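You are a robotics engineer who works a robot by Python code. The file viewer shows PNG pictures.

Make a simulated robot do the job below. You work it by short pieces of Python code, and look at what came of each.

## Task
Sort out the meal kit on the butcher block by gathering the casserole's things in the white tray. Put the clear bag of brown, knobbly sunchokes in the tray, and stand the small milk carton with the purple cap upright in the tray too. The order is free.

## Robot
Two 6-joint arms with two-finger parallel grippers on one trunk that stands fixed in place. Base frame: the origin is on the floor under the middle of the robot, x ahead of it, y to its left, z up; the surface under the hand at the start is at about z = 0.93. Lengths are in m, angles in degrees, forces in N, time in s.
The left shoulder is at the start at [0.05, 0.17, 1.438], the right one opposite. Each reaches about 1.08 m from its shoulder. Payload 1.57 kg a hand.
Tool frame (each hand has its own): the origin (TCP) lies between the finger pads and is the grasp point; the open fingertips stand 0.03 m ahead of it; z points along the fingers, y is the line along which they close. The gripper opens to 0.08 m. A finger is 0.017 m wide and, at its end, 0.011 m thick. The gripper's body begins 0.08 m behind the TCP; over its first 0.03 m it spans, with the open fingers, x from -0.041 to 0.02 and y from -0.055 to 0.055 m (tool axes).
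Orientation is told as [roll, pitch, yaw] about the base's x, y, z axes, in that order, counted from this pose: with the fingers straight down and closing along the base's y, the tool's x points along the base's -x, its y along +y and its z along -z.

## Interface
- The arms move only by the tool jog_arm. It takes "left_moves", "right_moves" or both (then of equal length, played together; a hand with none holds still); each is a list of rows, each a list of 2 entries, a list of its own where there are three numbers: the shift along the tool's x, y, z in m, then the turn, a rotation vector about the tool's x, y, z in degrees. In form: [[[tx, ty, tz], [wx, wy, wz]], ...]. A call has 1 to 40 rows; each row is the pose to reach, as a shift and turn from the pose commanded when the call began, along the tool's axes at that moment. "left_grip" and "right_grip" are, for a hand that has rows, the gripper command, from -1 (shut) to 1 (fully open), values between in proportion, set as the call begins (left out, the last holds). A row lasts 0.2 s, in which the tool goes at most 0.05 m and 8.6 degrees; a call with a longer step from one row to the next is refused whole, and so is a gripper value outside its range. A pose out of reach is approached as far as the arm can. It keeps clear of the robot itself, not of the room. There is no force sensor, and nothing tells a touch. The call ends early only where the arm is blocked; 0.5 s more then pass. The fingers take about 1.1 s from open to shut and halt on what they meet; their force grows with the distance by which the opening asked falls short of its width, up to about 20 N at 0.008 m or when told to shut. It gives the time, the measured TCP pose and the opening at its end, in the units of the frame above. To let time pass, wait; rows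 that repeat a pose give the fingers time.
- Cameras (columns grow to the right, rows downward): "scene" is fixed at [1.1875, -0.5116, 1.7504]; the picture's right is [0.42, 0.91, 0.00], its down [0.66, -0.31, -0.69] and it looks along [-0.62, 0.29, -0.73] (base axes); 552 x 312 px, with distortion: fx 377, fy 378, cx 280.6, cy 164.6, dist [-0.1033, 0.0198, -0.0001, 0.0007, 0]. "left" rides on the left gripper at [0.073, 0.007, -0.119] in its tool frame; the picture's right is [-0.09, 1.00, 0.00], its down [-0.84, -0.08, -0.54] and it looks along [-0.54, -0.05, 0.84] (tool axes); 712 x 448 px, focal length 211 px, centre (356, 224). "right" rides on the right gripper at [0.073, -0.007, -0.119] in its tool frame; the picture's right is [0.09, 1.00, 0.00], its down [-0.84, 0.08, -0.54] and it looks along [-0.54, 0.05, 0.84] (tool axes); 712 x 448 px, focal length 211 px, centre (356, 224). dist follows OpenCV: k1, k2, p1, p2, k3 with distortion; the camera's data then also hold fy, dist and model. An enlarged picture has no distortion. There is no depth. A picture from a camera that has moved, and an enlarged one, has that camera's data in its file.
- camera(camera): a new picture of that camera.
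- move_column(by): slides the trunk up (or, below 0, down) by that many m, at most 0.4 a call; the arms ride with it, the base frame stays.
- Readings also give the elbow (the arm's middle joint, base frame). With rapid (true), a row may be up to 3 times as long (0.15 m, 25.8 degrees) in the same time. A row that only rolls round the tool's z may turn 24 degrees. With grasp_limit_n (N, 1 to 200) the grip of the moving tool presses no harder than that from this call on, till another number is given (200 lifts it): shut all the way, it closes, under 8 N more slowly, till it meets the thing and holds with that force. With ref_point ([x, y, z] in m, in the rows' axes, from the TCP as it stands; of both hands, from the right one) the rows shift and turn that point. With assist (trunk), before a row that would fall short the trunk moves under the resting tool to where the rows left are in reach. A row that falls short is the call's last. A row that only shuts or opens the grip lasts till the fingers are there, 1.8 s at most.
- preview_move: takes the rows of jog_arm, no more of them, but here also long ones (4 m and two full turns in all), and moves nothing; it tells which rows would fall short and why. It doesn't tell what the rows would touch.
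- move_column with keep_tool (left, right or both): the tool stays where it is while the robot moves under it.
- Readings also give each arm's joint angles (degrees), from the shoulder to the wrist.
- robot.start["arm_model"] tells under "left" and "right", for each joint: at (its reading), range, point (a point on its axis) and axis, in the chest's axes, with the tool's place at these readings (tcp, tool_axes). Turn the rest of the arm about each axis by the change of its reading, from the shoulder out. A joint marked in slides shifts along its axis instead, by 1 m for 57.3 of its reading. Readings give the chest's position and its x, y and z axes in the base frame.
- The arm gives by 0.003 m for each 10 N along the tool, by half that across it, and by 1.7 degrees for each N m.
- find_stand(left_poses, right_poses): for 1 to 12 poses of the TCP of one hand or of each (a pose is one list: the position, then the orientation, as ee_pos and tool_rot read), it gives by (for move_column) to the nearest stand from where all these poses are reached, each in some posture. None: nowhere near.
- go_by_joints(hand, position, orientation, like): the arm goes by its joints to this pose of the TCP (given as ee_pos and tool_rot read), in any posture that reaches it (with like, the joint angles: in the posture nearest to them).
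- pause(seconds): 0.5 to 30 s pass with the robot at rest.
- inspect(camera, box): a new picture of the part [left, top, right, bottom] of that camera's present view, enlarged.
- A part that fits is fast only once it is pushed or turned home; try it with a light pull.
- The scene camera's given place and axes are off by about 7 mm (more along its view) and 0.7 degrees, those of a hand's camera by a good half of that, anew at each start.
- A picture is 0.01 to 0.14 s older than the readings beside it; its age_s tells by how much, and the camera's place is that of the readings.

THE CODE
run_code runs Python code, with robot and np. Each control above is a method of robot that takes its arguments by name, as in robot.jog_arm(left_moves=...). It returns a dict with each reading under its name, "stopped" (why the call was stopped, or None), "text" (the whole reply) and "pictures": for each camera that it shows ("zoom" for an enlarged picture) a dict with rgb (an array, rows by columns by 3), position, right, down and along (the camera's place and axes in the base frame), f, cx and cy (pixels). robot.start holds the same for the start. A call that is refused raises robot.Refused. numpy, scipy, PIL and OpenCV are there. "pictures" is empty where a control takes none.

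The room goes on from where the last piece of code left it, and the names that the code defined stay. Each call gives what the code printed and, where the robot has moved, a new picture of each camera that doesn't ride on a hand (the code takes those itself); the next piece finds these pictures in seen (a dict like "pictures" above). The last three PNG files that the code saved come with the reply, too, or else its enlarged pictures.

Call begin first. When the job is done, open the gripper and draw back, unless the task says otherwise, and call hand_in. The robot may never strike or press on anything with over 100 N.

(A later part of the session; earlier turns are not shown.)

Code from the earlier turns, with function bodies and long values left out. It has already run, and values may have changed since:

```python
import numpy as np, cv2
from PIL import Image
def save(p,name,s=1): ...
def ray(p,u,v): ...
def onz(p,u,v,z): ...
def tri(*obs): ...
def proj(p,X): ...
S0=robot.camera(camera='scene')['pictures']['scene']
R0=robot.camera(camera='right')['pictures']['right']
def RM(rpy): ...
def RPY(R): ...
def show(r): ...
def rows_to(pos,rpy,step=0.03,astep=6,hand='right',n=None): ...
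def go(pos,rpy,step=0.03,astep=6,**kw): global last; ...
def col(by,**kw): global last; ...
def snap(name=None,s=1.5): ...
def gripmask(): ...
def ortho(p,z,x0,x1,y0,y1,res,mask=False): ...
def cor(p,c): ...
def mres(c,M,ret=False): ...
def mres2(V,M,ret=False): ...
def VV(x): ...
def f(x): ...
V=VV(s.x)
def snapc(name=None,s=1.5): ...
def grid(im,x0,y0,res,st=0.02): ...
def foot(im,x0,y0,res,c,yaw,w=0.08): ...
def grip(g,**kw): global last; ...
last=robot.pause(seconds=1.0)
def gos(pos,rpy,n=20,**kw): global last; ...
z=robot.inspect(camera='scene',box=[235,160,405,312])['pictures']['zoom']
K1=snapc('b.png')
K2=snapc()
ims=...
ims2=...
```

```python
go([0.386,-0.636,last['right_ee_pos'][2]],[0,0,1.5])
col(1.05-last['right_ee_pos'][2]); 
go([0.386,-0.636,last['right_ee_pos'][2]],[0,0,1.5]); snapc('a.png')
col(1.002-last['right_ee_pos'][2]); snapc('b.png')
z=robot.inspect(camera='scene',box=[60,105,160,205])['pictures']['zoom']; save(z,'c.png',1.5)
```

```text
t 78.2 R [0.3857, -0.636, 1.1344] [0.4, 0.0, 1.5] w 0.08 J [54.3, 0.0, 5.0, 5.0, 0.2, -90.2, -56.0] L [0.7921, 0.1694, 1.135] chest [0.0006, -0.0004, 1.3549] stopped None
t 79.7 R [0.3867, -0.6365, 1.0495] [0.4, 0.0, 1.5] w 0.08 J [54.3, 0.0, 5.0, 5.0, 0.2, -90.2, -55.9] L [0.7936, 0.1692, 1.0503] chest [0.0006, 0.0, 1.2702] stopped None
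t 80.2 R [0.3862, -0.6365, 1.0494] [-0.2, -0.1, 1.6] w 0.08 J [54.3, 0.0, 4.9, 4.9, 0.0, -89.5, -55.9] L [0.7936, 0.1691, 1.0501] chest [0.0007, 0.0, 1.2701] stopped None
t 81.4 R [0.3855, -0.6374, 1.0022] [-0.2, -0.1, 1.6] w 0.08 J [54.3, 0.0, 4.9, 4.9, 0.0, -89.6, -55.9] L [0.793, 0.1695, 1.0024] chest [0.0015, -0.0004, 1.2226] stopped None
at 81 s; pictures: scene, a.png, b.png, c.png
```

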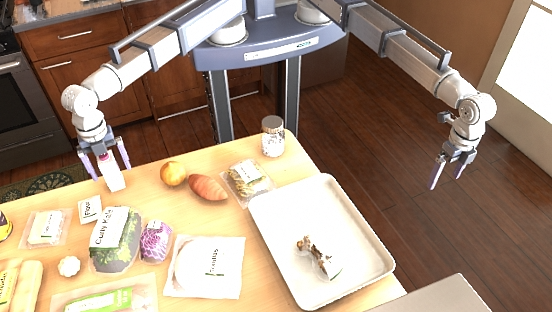

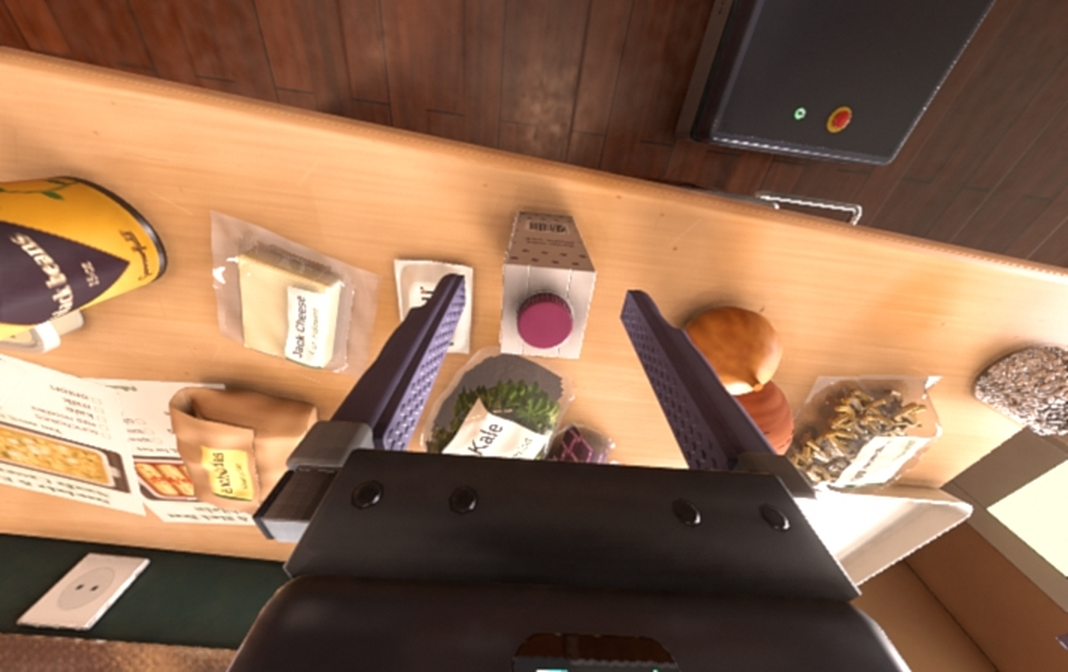

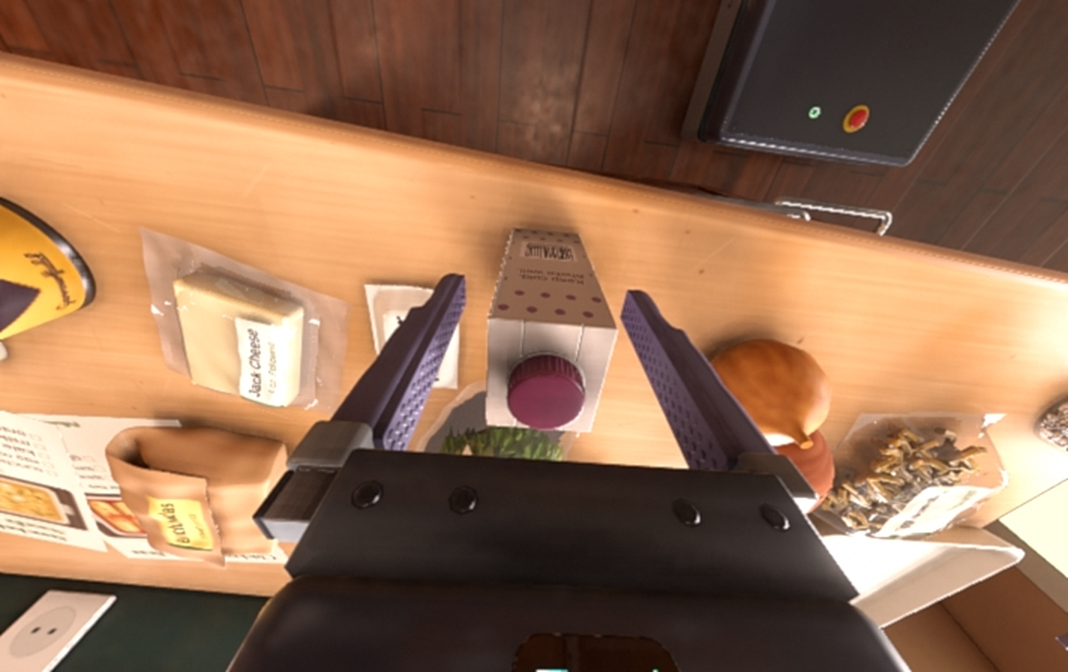

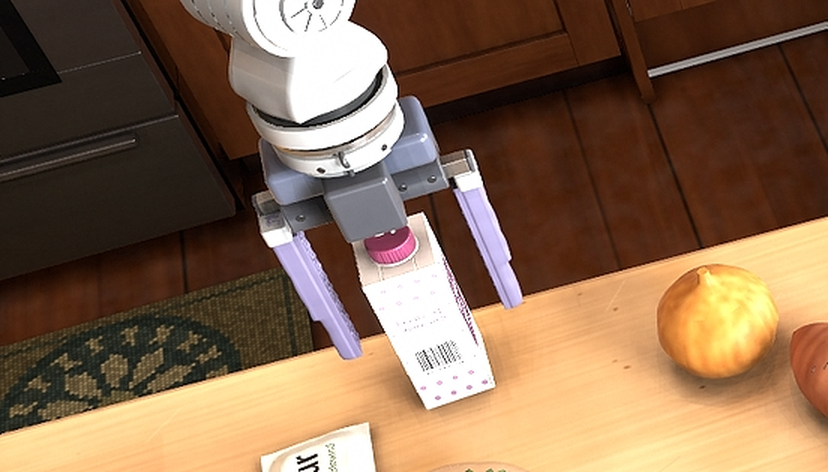

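```python
grip(0.3)
grip(-1,grasp_limit_n=10); last=robot.pause(seconds=0.5); show(last)
zg=last['right_ee_pos'][2]; G0=snapc('a.png')
if 0.034<last['right_grip_width']<0.046:
    col(0.025); last=robot.pause(seconds=0.6); show(last); G1=snapc('b.png')
z=robot.inspect(camera='scene',box=[60,105,160,205])['pictures']['zoom']; save(z,'c.png',1.5)
```

```text
t 82.8 R [0.3849, -0.6353, 1.0021] [-0.1, 0.0, 1.6] w 0.0519 J [54.3, 0.0, 4.9, 4.9, 0.0, -89.7, -55.9] L [0.7931, 0.1695, 1.0023] chest [0.0015, -0.0005, 1.2225] stopped None
t 84.0 R [0.3852, -0.6355, 1.0021] [-0.1, -0.1, 1.7] w 0.0399 J [54.3, 0.0, 4.9, 4.9, 0.0, -89.9, -55.9] L [0.7931, 0.1694, 1.0023] chest [0.0015, -0.0005, 1.2225] stopped None
t 84.5 R [0.3852, -0.6354, 1.0021] [-0.1, -0.1, 1.7] w 0.0399 J [54.3, 0.0, 4.9, 4.9, 0.0, -89.8, -55.9] L [0.793, 0.1694, 1.0023] chest [0.0014, -0.0005, 1.2225] stopped None
t 85.5 R [0.3853, -0.6364, 1.0264] [0.0, 0.0, 1.7] w 0.0399 J [54.3, 0.0, 5.0, 5.0, 0.0, -89.9, -55.8] L [0.7926, 0.17, 1.0274] chest [0.0006, -0.0005, 1.2488] stopped None
t 86.1 R [0.3852, -0.6363, 1.0265] [0.0, 0.0, 1.7] w 0.0399 J [54.3, 0.0, 5.0, 5.0, 0.0, -89.9, -55.8] L [0.7925, 0.1705, 1.0274] chest [0.0005, -0.0004, 1.2489] stopped None
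at 86 s; pictures: scene, a.png, b.png, c.png
```

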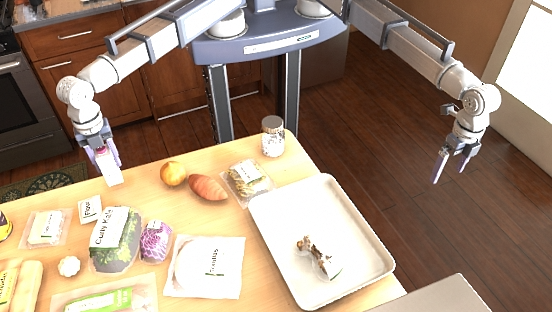

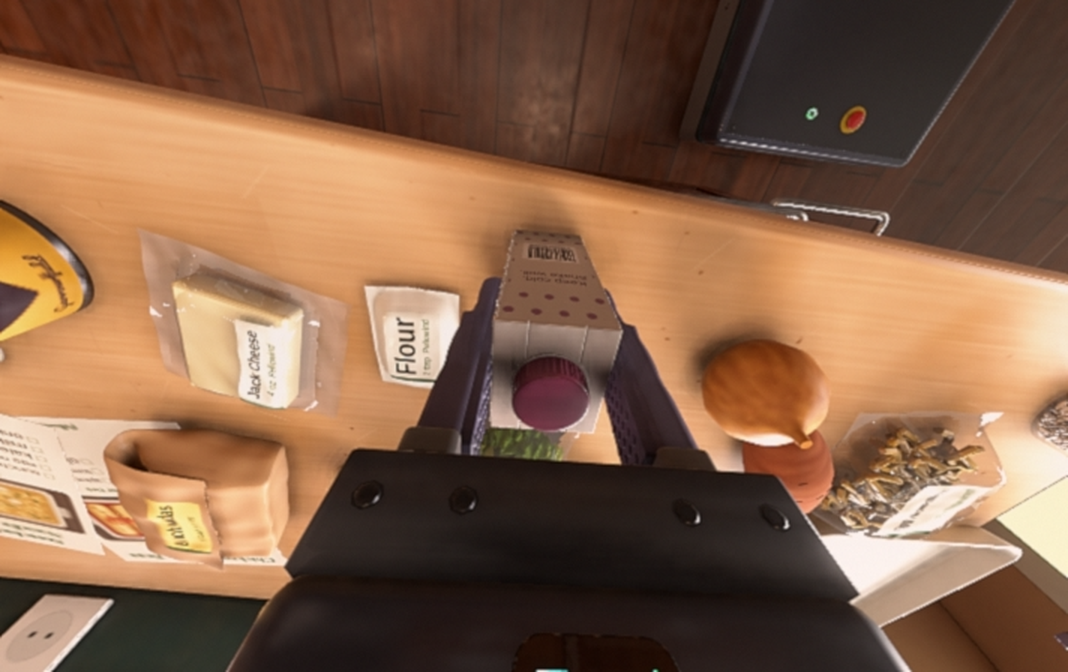

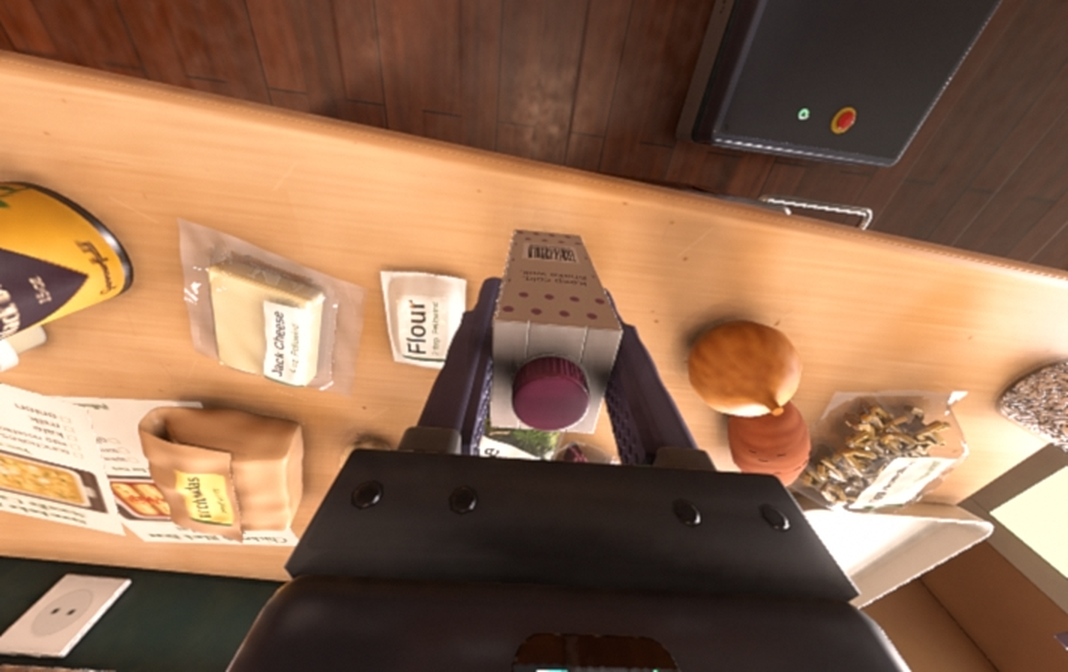

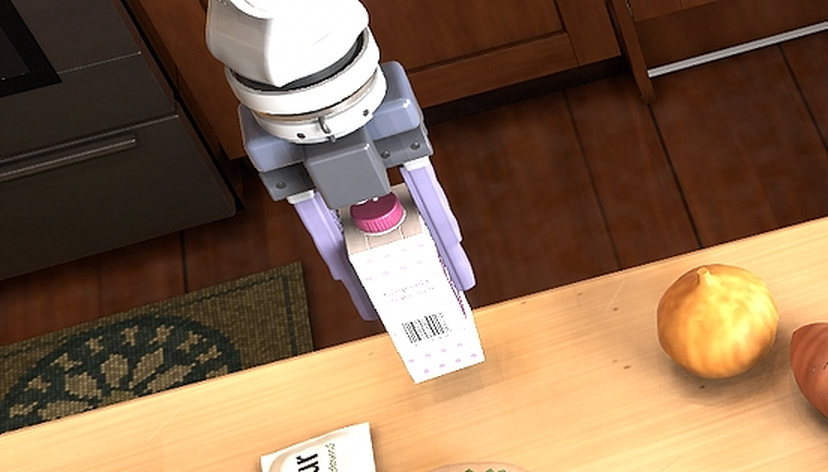

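```python
col(0.095)
gos([0.695,-0.215,last['right_ee_pos'][2]],[0,0,1.5],n=26)
col(1.04-last['right_ee_pos'][2])
go([0.695,-0.215,last['right_ee_pos'][2]],[0,0,1.5])
G2=snapc('a.png')
z=robot.inspect(camera='scene',box=[235,140,405,312])['pictures']['zoom']; save(z,'c.png',1.5)
```

```text
t 87.8 R [0.3855, -0.6365, 1.1233] [0.0, 0.0, 1.7] w 0.0399 J [54.3, 0.0, 4.9, 4.9, 0.0, -89.9, -55.9] L [0.7923, 0.1694, 1.1232] chest [0.0008, -0.0019, 1.3442] stopped None
t 93.3 R [0.6971, -0.2157, 1.1222] [-0.1, 0.0, 1.7] w 0.0399 J [4.0, 0.0, 7.1, 7.1, -0.1, -89.9, -5.6] L [0.793, 0.1702, 1.1223] chest [0.0009, 0.0016, 1.3432] stopped None
t 94.8 R [0.6967, -0.214, 1.0413] [-0.1, 0.0, 1.7] w 0.0399 J [3.9, 0.0, 7.1, 7.1, -0.1, -89.9, -5.5] L [0.7937, 0.1697, 1.0412] chest [0.001, -0.0005, 1.2602] stopped None
t 95.3 R [0.695, -0.216, 1.0408] [0.0, 0.0, 1.2] w 0.0399 J [4.1, 0.0, 7.0, 7.0, -0.1, -90.0, -5.1] L [0.7937, 0.1696, 1.0411] chest [0.0011, -0.0006, 1.2602] stopped None
at 95 s; pictures: scene, a.png, c.png
```

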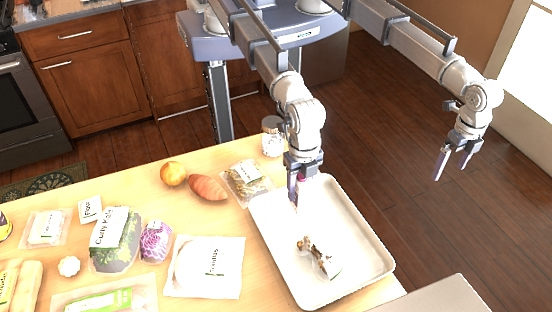

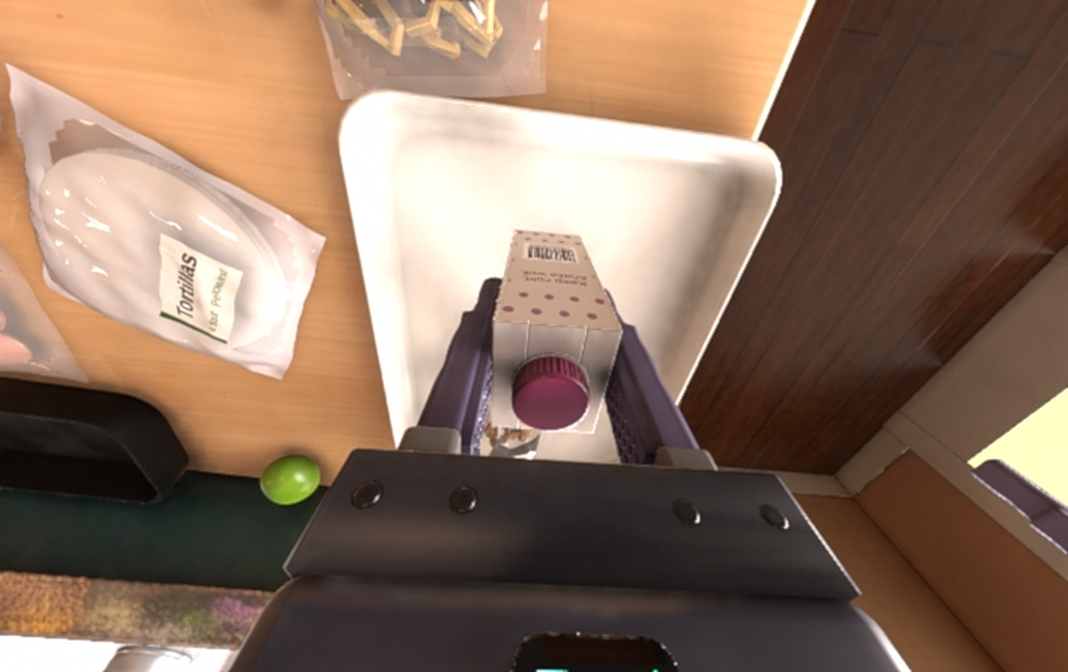

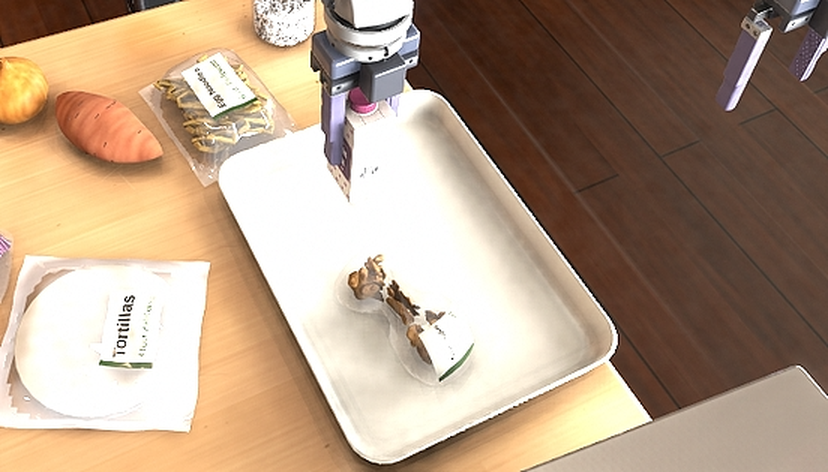

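```python
def capc(p):
    im=p['rgb'][215:300,325:410].astype(float)
    m=(im[...,0]>1.7*im[...,1])&(im[...,2]>1.15*im[...,1])&(im[...,0]>45)
    n,l,st,ce=cv2.connectedComponentsWithStats(m.astype(np.uint8));k=1+np.argmax(st[1:,4])
    return ce[k]+[325,215],st[k,4]
print([capc(p) for p in (G0,G1,G2)])
col(1.014-last['right_ee_pos'][2]); ref=capc(snapc())[0]; print(ref)
for i in range(7):
    col(-0.002); c=capc(snapc('a.png')); print(c)
    if c[0][1]-ref[1]>0.8 or last['right_ee_pos'][2]<1.0025 or last['stopped']: break
z=robot.inspect(camera='scene',box=[255,150,345,250])['pictures']['zoom']; save(z,'c.png',1.5)
```

```text
[(array([365.6442, 264.8401]), np.int32(1363)), (array([365.0541, 263.2485]), np.int32(1312)), (array([367.2529, 263.0171]), np.int32(1700))]
t 96.3 R [0.6955, -0.2152, 1.0134] [0.0, 0.0, 1.2] w 0.0399 J [4.0, 0.0, 7.0, 7.0, -0.1, -90.0, -5.1] L [0.7941, 0.1703, 1.0141] chest [0.0007, -0.001, 1.2342] stopped None
[367.3927 263.1088]
t 97.1 R [0.6948, -0.2166, 1.0111] [0.0, 0.0, 1.2] w 0.0399 J [4.1, 0.0, 7.0, 7.0, -0.1, -90.0, -5.2] L [0.7937, 0.1713, 1.0122] chest [0.0004, -0.0003, 1.2325] stopped None
(array([367.2931, 263.0195]), np.int32(1692))
t 97.6 R [0.6954, -0.2157, 1.011] [0.0, 0.0, 1.2] w 0.0399 J [4.0, 0.0, 7.0, 7.0, -0.1, -90.0, -5.1] L [0.7924, 0.17, 1.0101] chest [-0.0002, 0.0002, 1.2298] stopped None
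(array([367.3276, 263.112 ]), np.int32(1679))
t 98.4 R [0.6954, -0.2158, 1.0072] [0.0, 0.0, 1.2] w 0.0399 J [4.0, 0.0, 7.0, 7.0, -0.1, -90.0, -5.1] L [0.7939, 0.1702, 1.0073] chest [-0.0006, -0.0006, 1.2293] stopped None
(array([367.3034, 263.0827]), np.int32(1681))
t 99.0 R [0.6953, -0.216, 1.0078] [0.0, 0.0, 1.2] w 0.0398 J [4.0, 0.0, 7.0, 7.0, -0.1, -89.9, -5.1] L [0.7929, 0.1695, 1.0062] chest [0.0014, 0.0008, 1.2268] stopped None
(array([367.4256, 263.1915]), np.int32(1687))
t 99.7 R [0.695, -0.2162, 1.0044] [0.1, 0.0, 1.2] w 0.0399 J [4.1, 0.0, 7.1, 7.1, 0.0, -90.0, -5.1] L [0.7921, 0.1699, 1.0058] chest [-0.0001, 0.0009, 1.2249] stopped None
(array([367.2691, 265.021 ]), np.int32(1717))
at 100 s; pictures: scene, a.png, c.png
```

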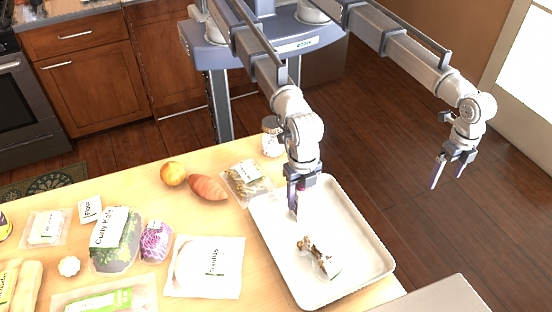

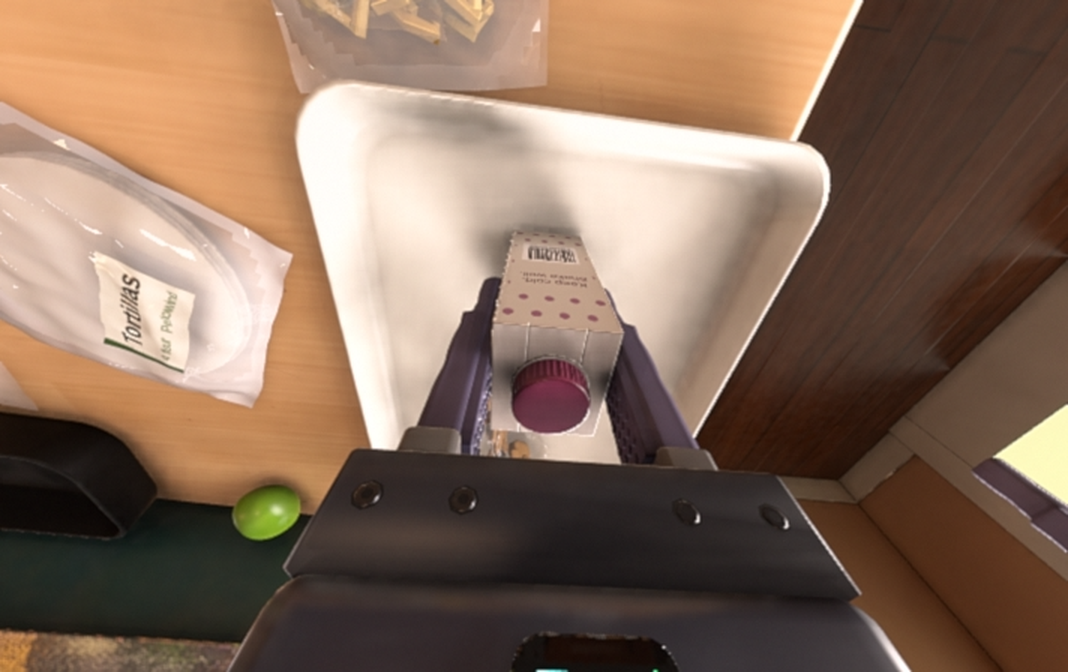

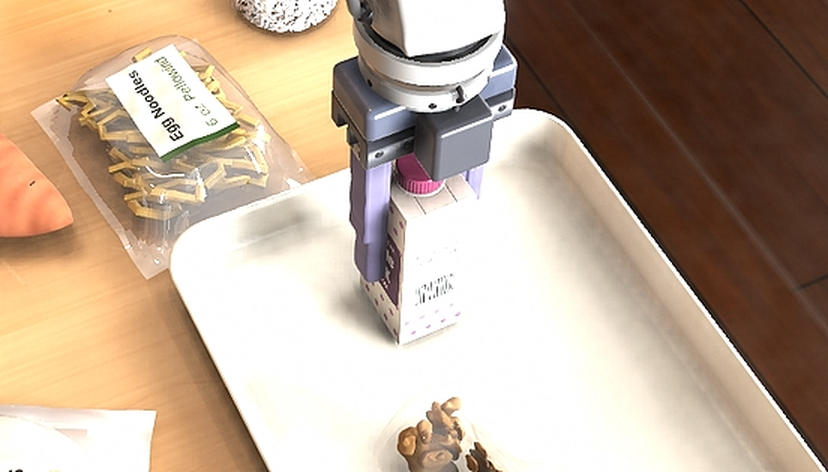

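```python
grip(0.2); grip(1.0); last=robot.pause(seconds=0.5); p=snapc('a.png'); print(capc(p))
if last['right_grip_width']>0.075:
    col(0.07); col(0.12); E1=snapc('b.png')
z=robot.inspect(camera='scene',box=[235,140,405,312])['pictures']['zoom']; save(z,'c.png',1.5)
```

```text
t 100.5 R [0.6958, -0.2155, 1.0016] [0.1, 0.0, 1.2] w 0.0478 J [4.1, 0.0, 7.1, 7.1, 0.0, -90.0, -5.1] L [0.7923, 0.1705, 1.0029] chest [0.001, -0.0003, 1.2248] stopped None
t 101.7 R [0.6946, -0.2167, 1.0037] [0.1, 0.1, 1.2] w 0.0797 J [4.1, 0.0, 7.0, 7.0, 0.0, -90.0, -5.2] L [0.7924, 0.1705, 1.0029] chest [0.0011, -0.0004, 1.2249] stopped None
(array([368.6994, 267.2914]), np.int32(1733))
t 103.6 R [0.695, -0.2167, 1.0736] [0.1, 0.1, 1.2] w 0.0797 J [4.1, 0.0, 7.0, 7.0, 0.0, -90.0, -5.2] L [0.7936, 0.1713, 1.0728] chest [0.0009, 0.0001, 1.2936] stopped None
t 105.6 R [0.6956, -0.2152, 1.192] [0.1, 0.1, 1.2] w 0.0797 J [4.1, 0.0, 7.0, 7.0, 0.0, -90.0, -5.1] L [0.794, 0.1694, 1.1916] chest [0.0017, -0.0004, 1.4134] stopped None
at 106 s; pictures: scene, a.png, b.png, c.png
```

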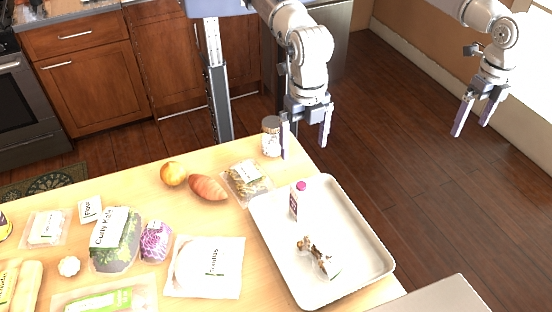

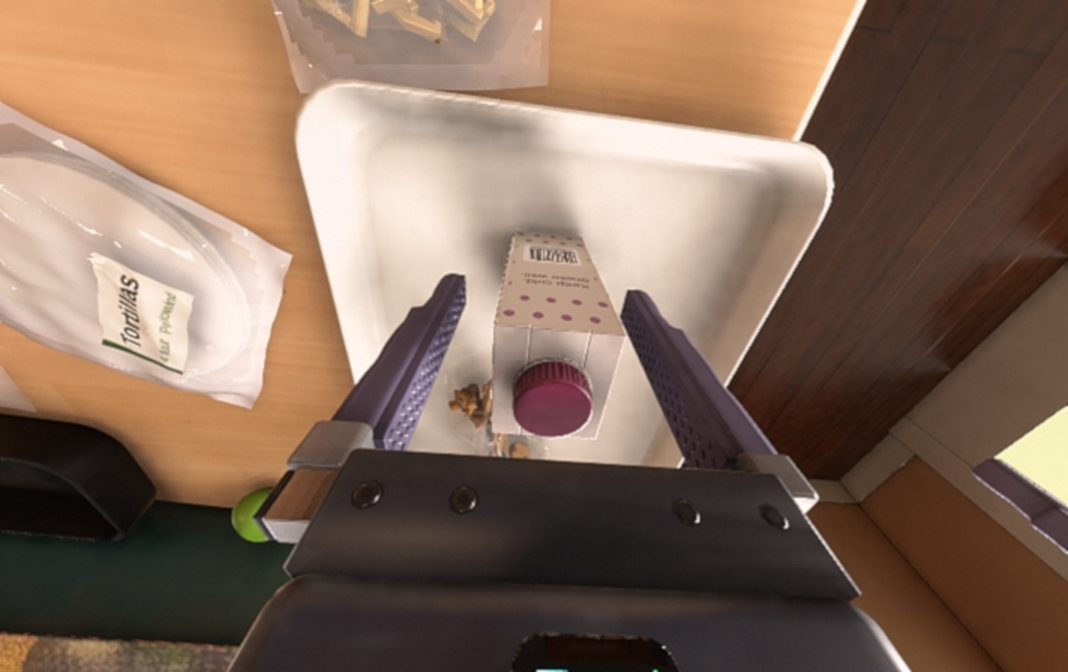

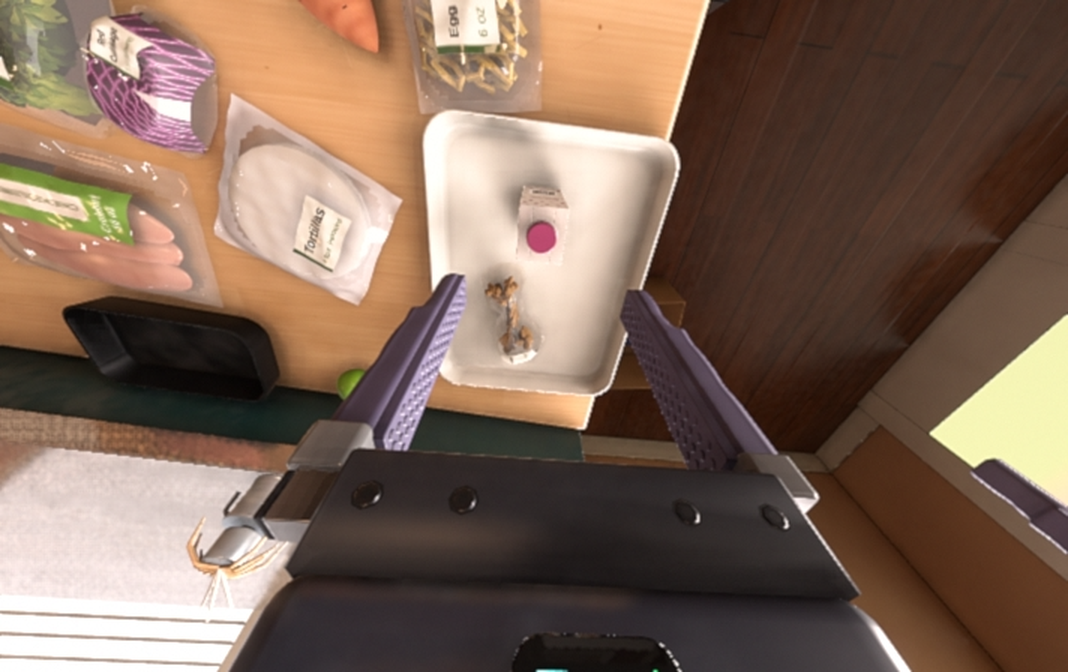

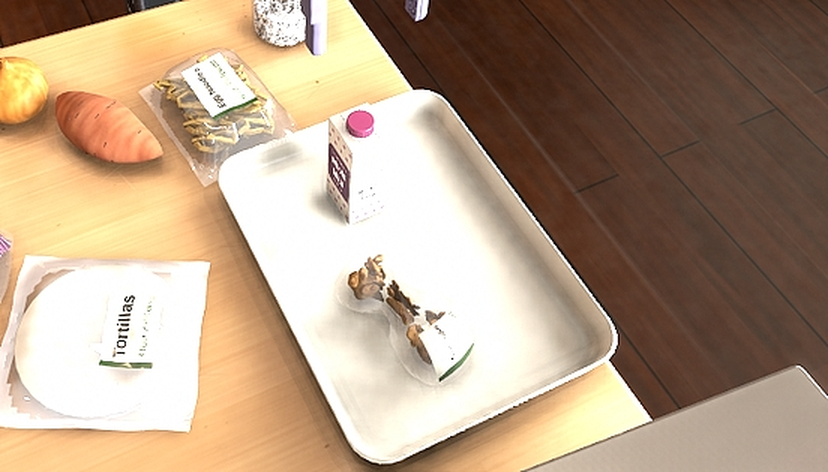

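```python
col(0.02)
gos([0.4224,-0.441,last['right_ee_pos'][2]],[0,0,0],n=18)
last=robot.pause(seconds=3)
S1=robot.camera(camera='scene')['pictures']['scene']
Image.fromarray(np.vstack([S0['rgb'],S1['rgb']])).resize((1104,1248),Image.LANCZOS).save('a.png')
p=snapc()
Image.fromarray(np.vstack([R0['rgb'],p['rgb']])).resize((1068,1344),Image.LANCZOS).save('b.png')
z=robot.inspect(camera='scene',box=[270,170,370,295])['pictures']['zoom']; save(z,'c.png',2)
```

```text
t 106.5 R [0.6955, -0.215, 1.2126] [0.1, 0.1, 1.2] w 0.0797 J [4.0, 0.0, 7.0, 7.0, 0.0, -90.0, -5.1] L [0.7938, 0.1695, 1.2136] chest [0.0009, -0.0014, 1.4338] stopped None
t 110.6 R [0.4199, -0.4416, 1.2139] [-0.4, -0.3, 0.0] w 0.0797 J [36.2, 0.0, 1.6, 1.6, -0.1, -89.4, -36.2] L [0.793, 0.1689, 1.2136] chest [0.0008, -0.0009, 1.4343] stopped None
at 114 s; pictures: scene, a.png, b.png, c.png
```

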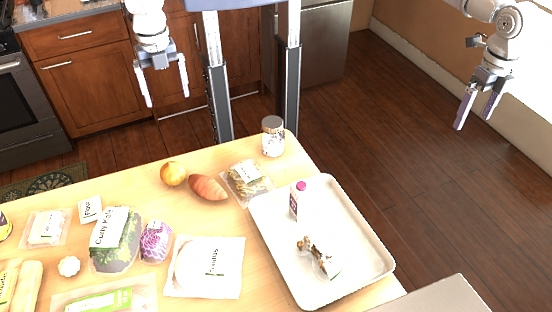

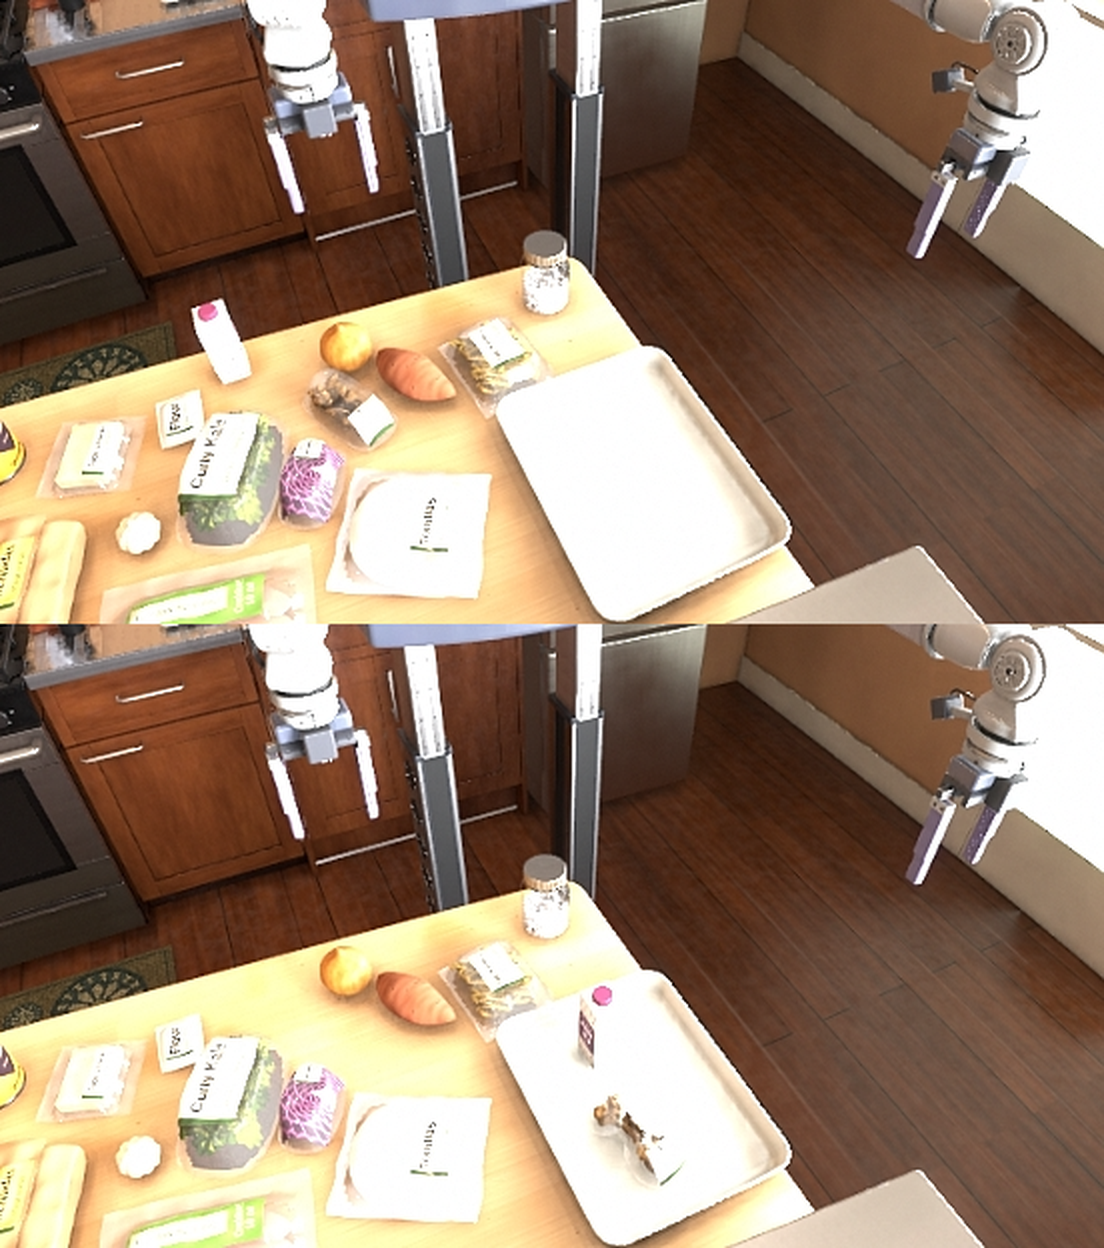

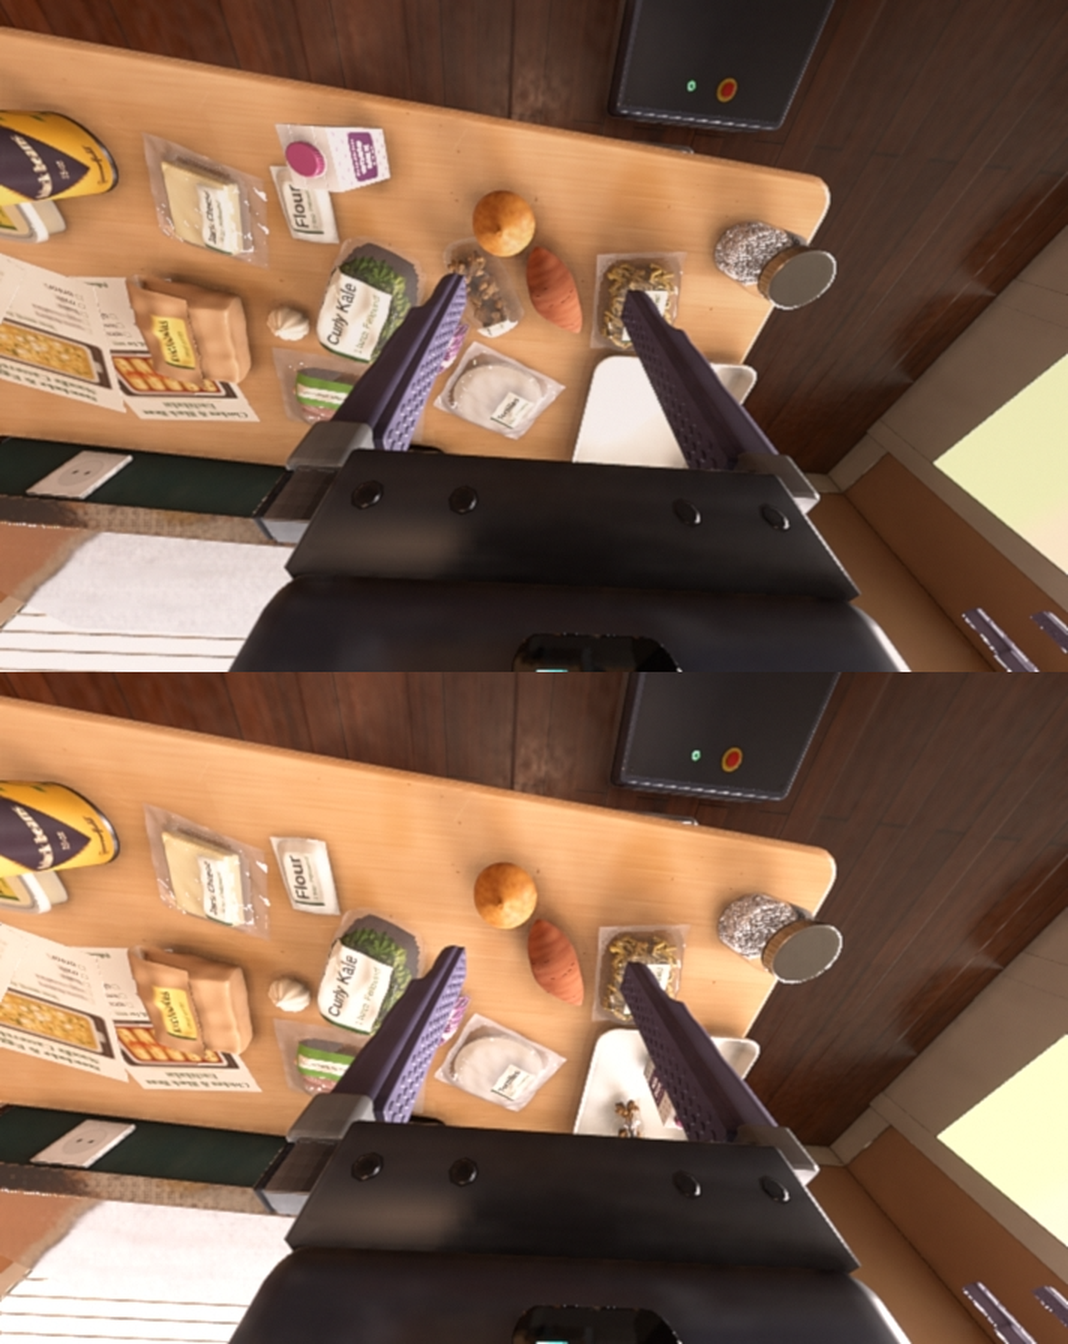

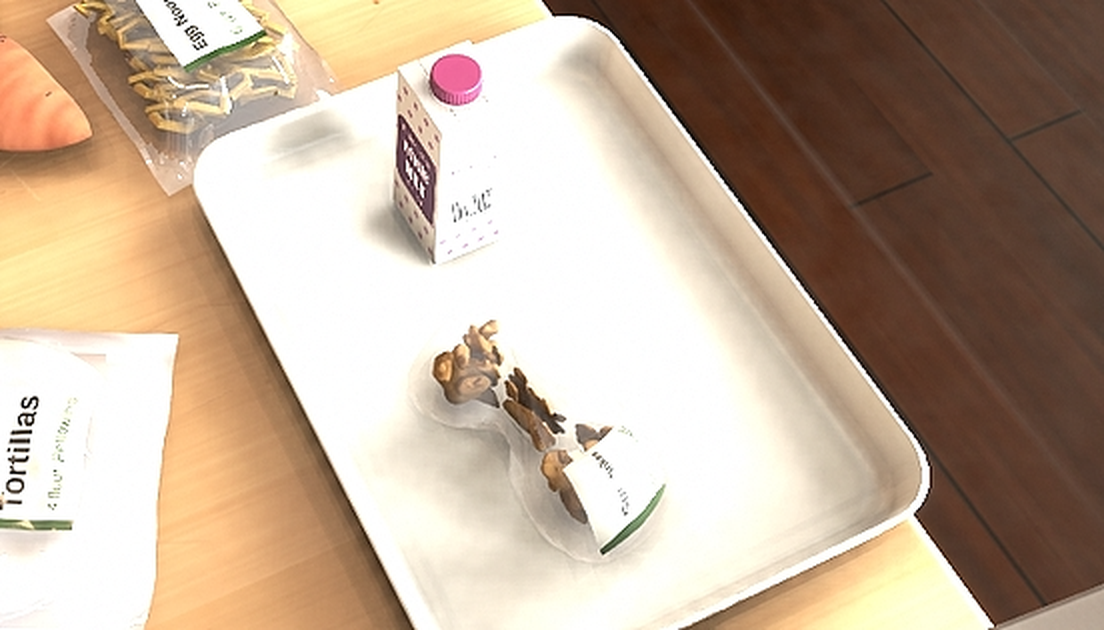

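Request:
hand_in()

```text
Handed in.
```

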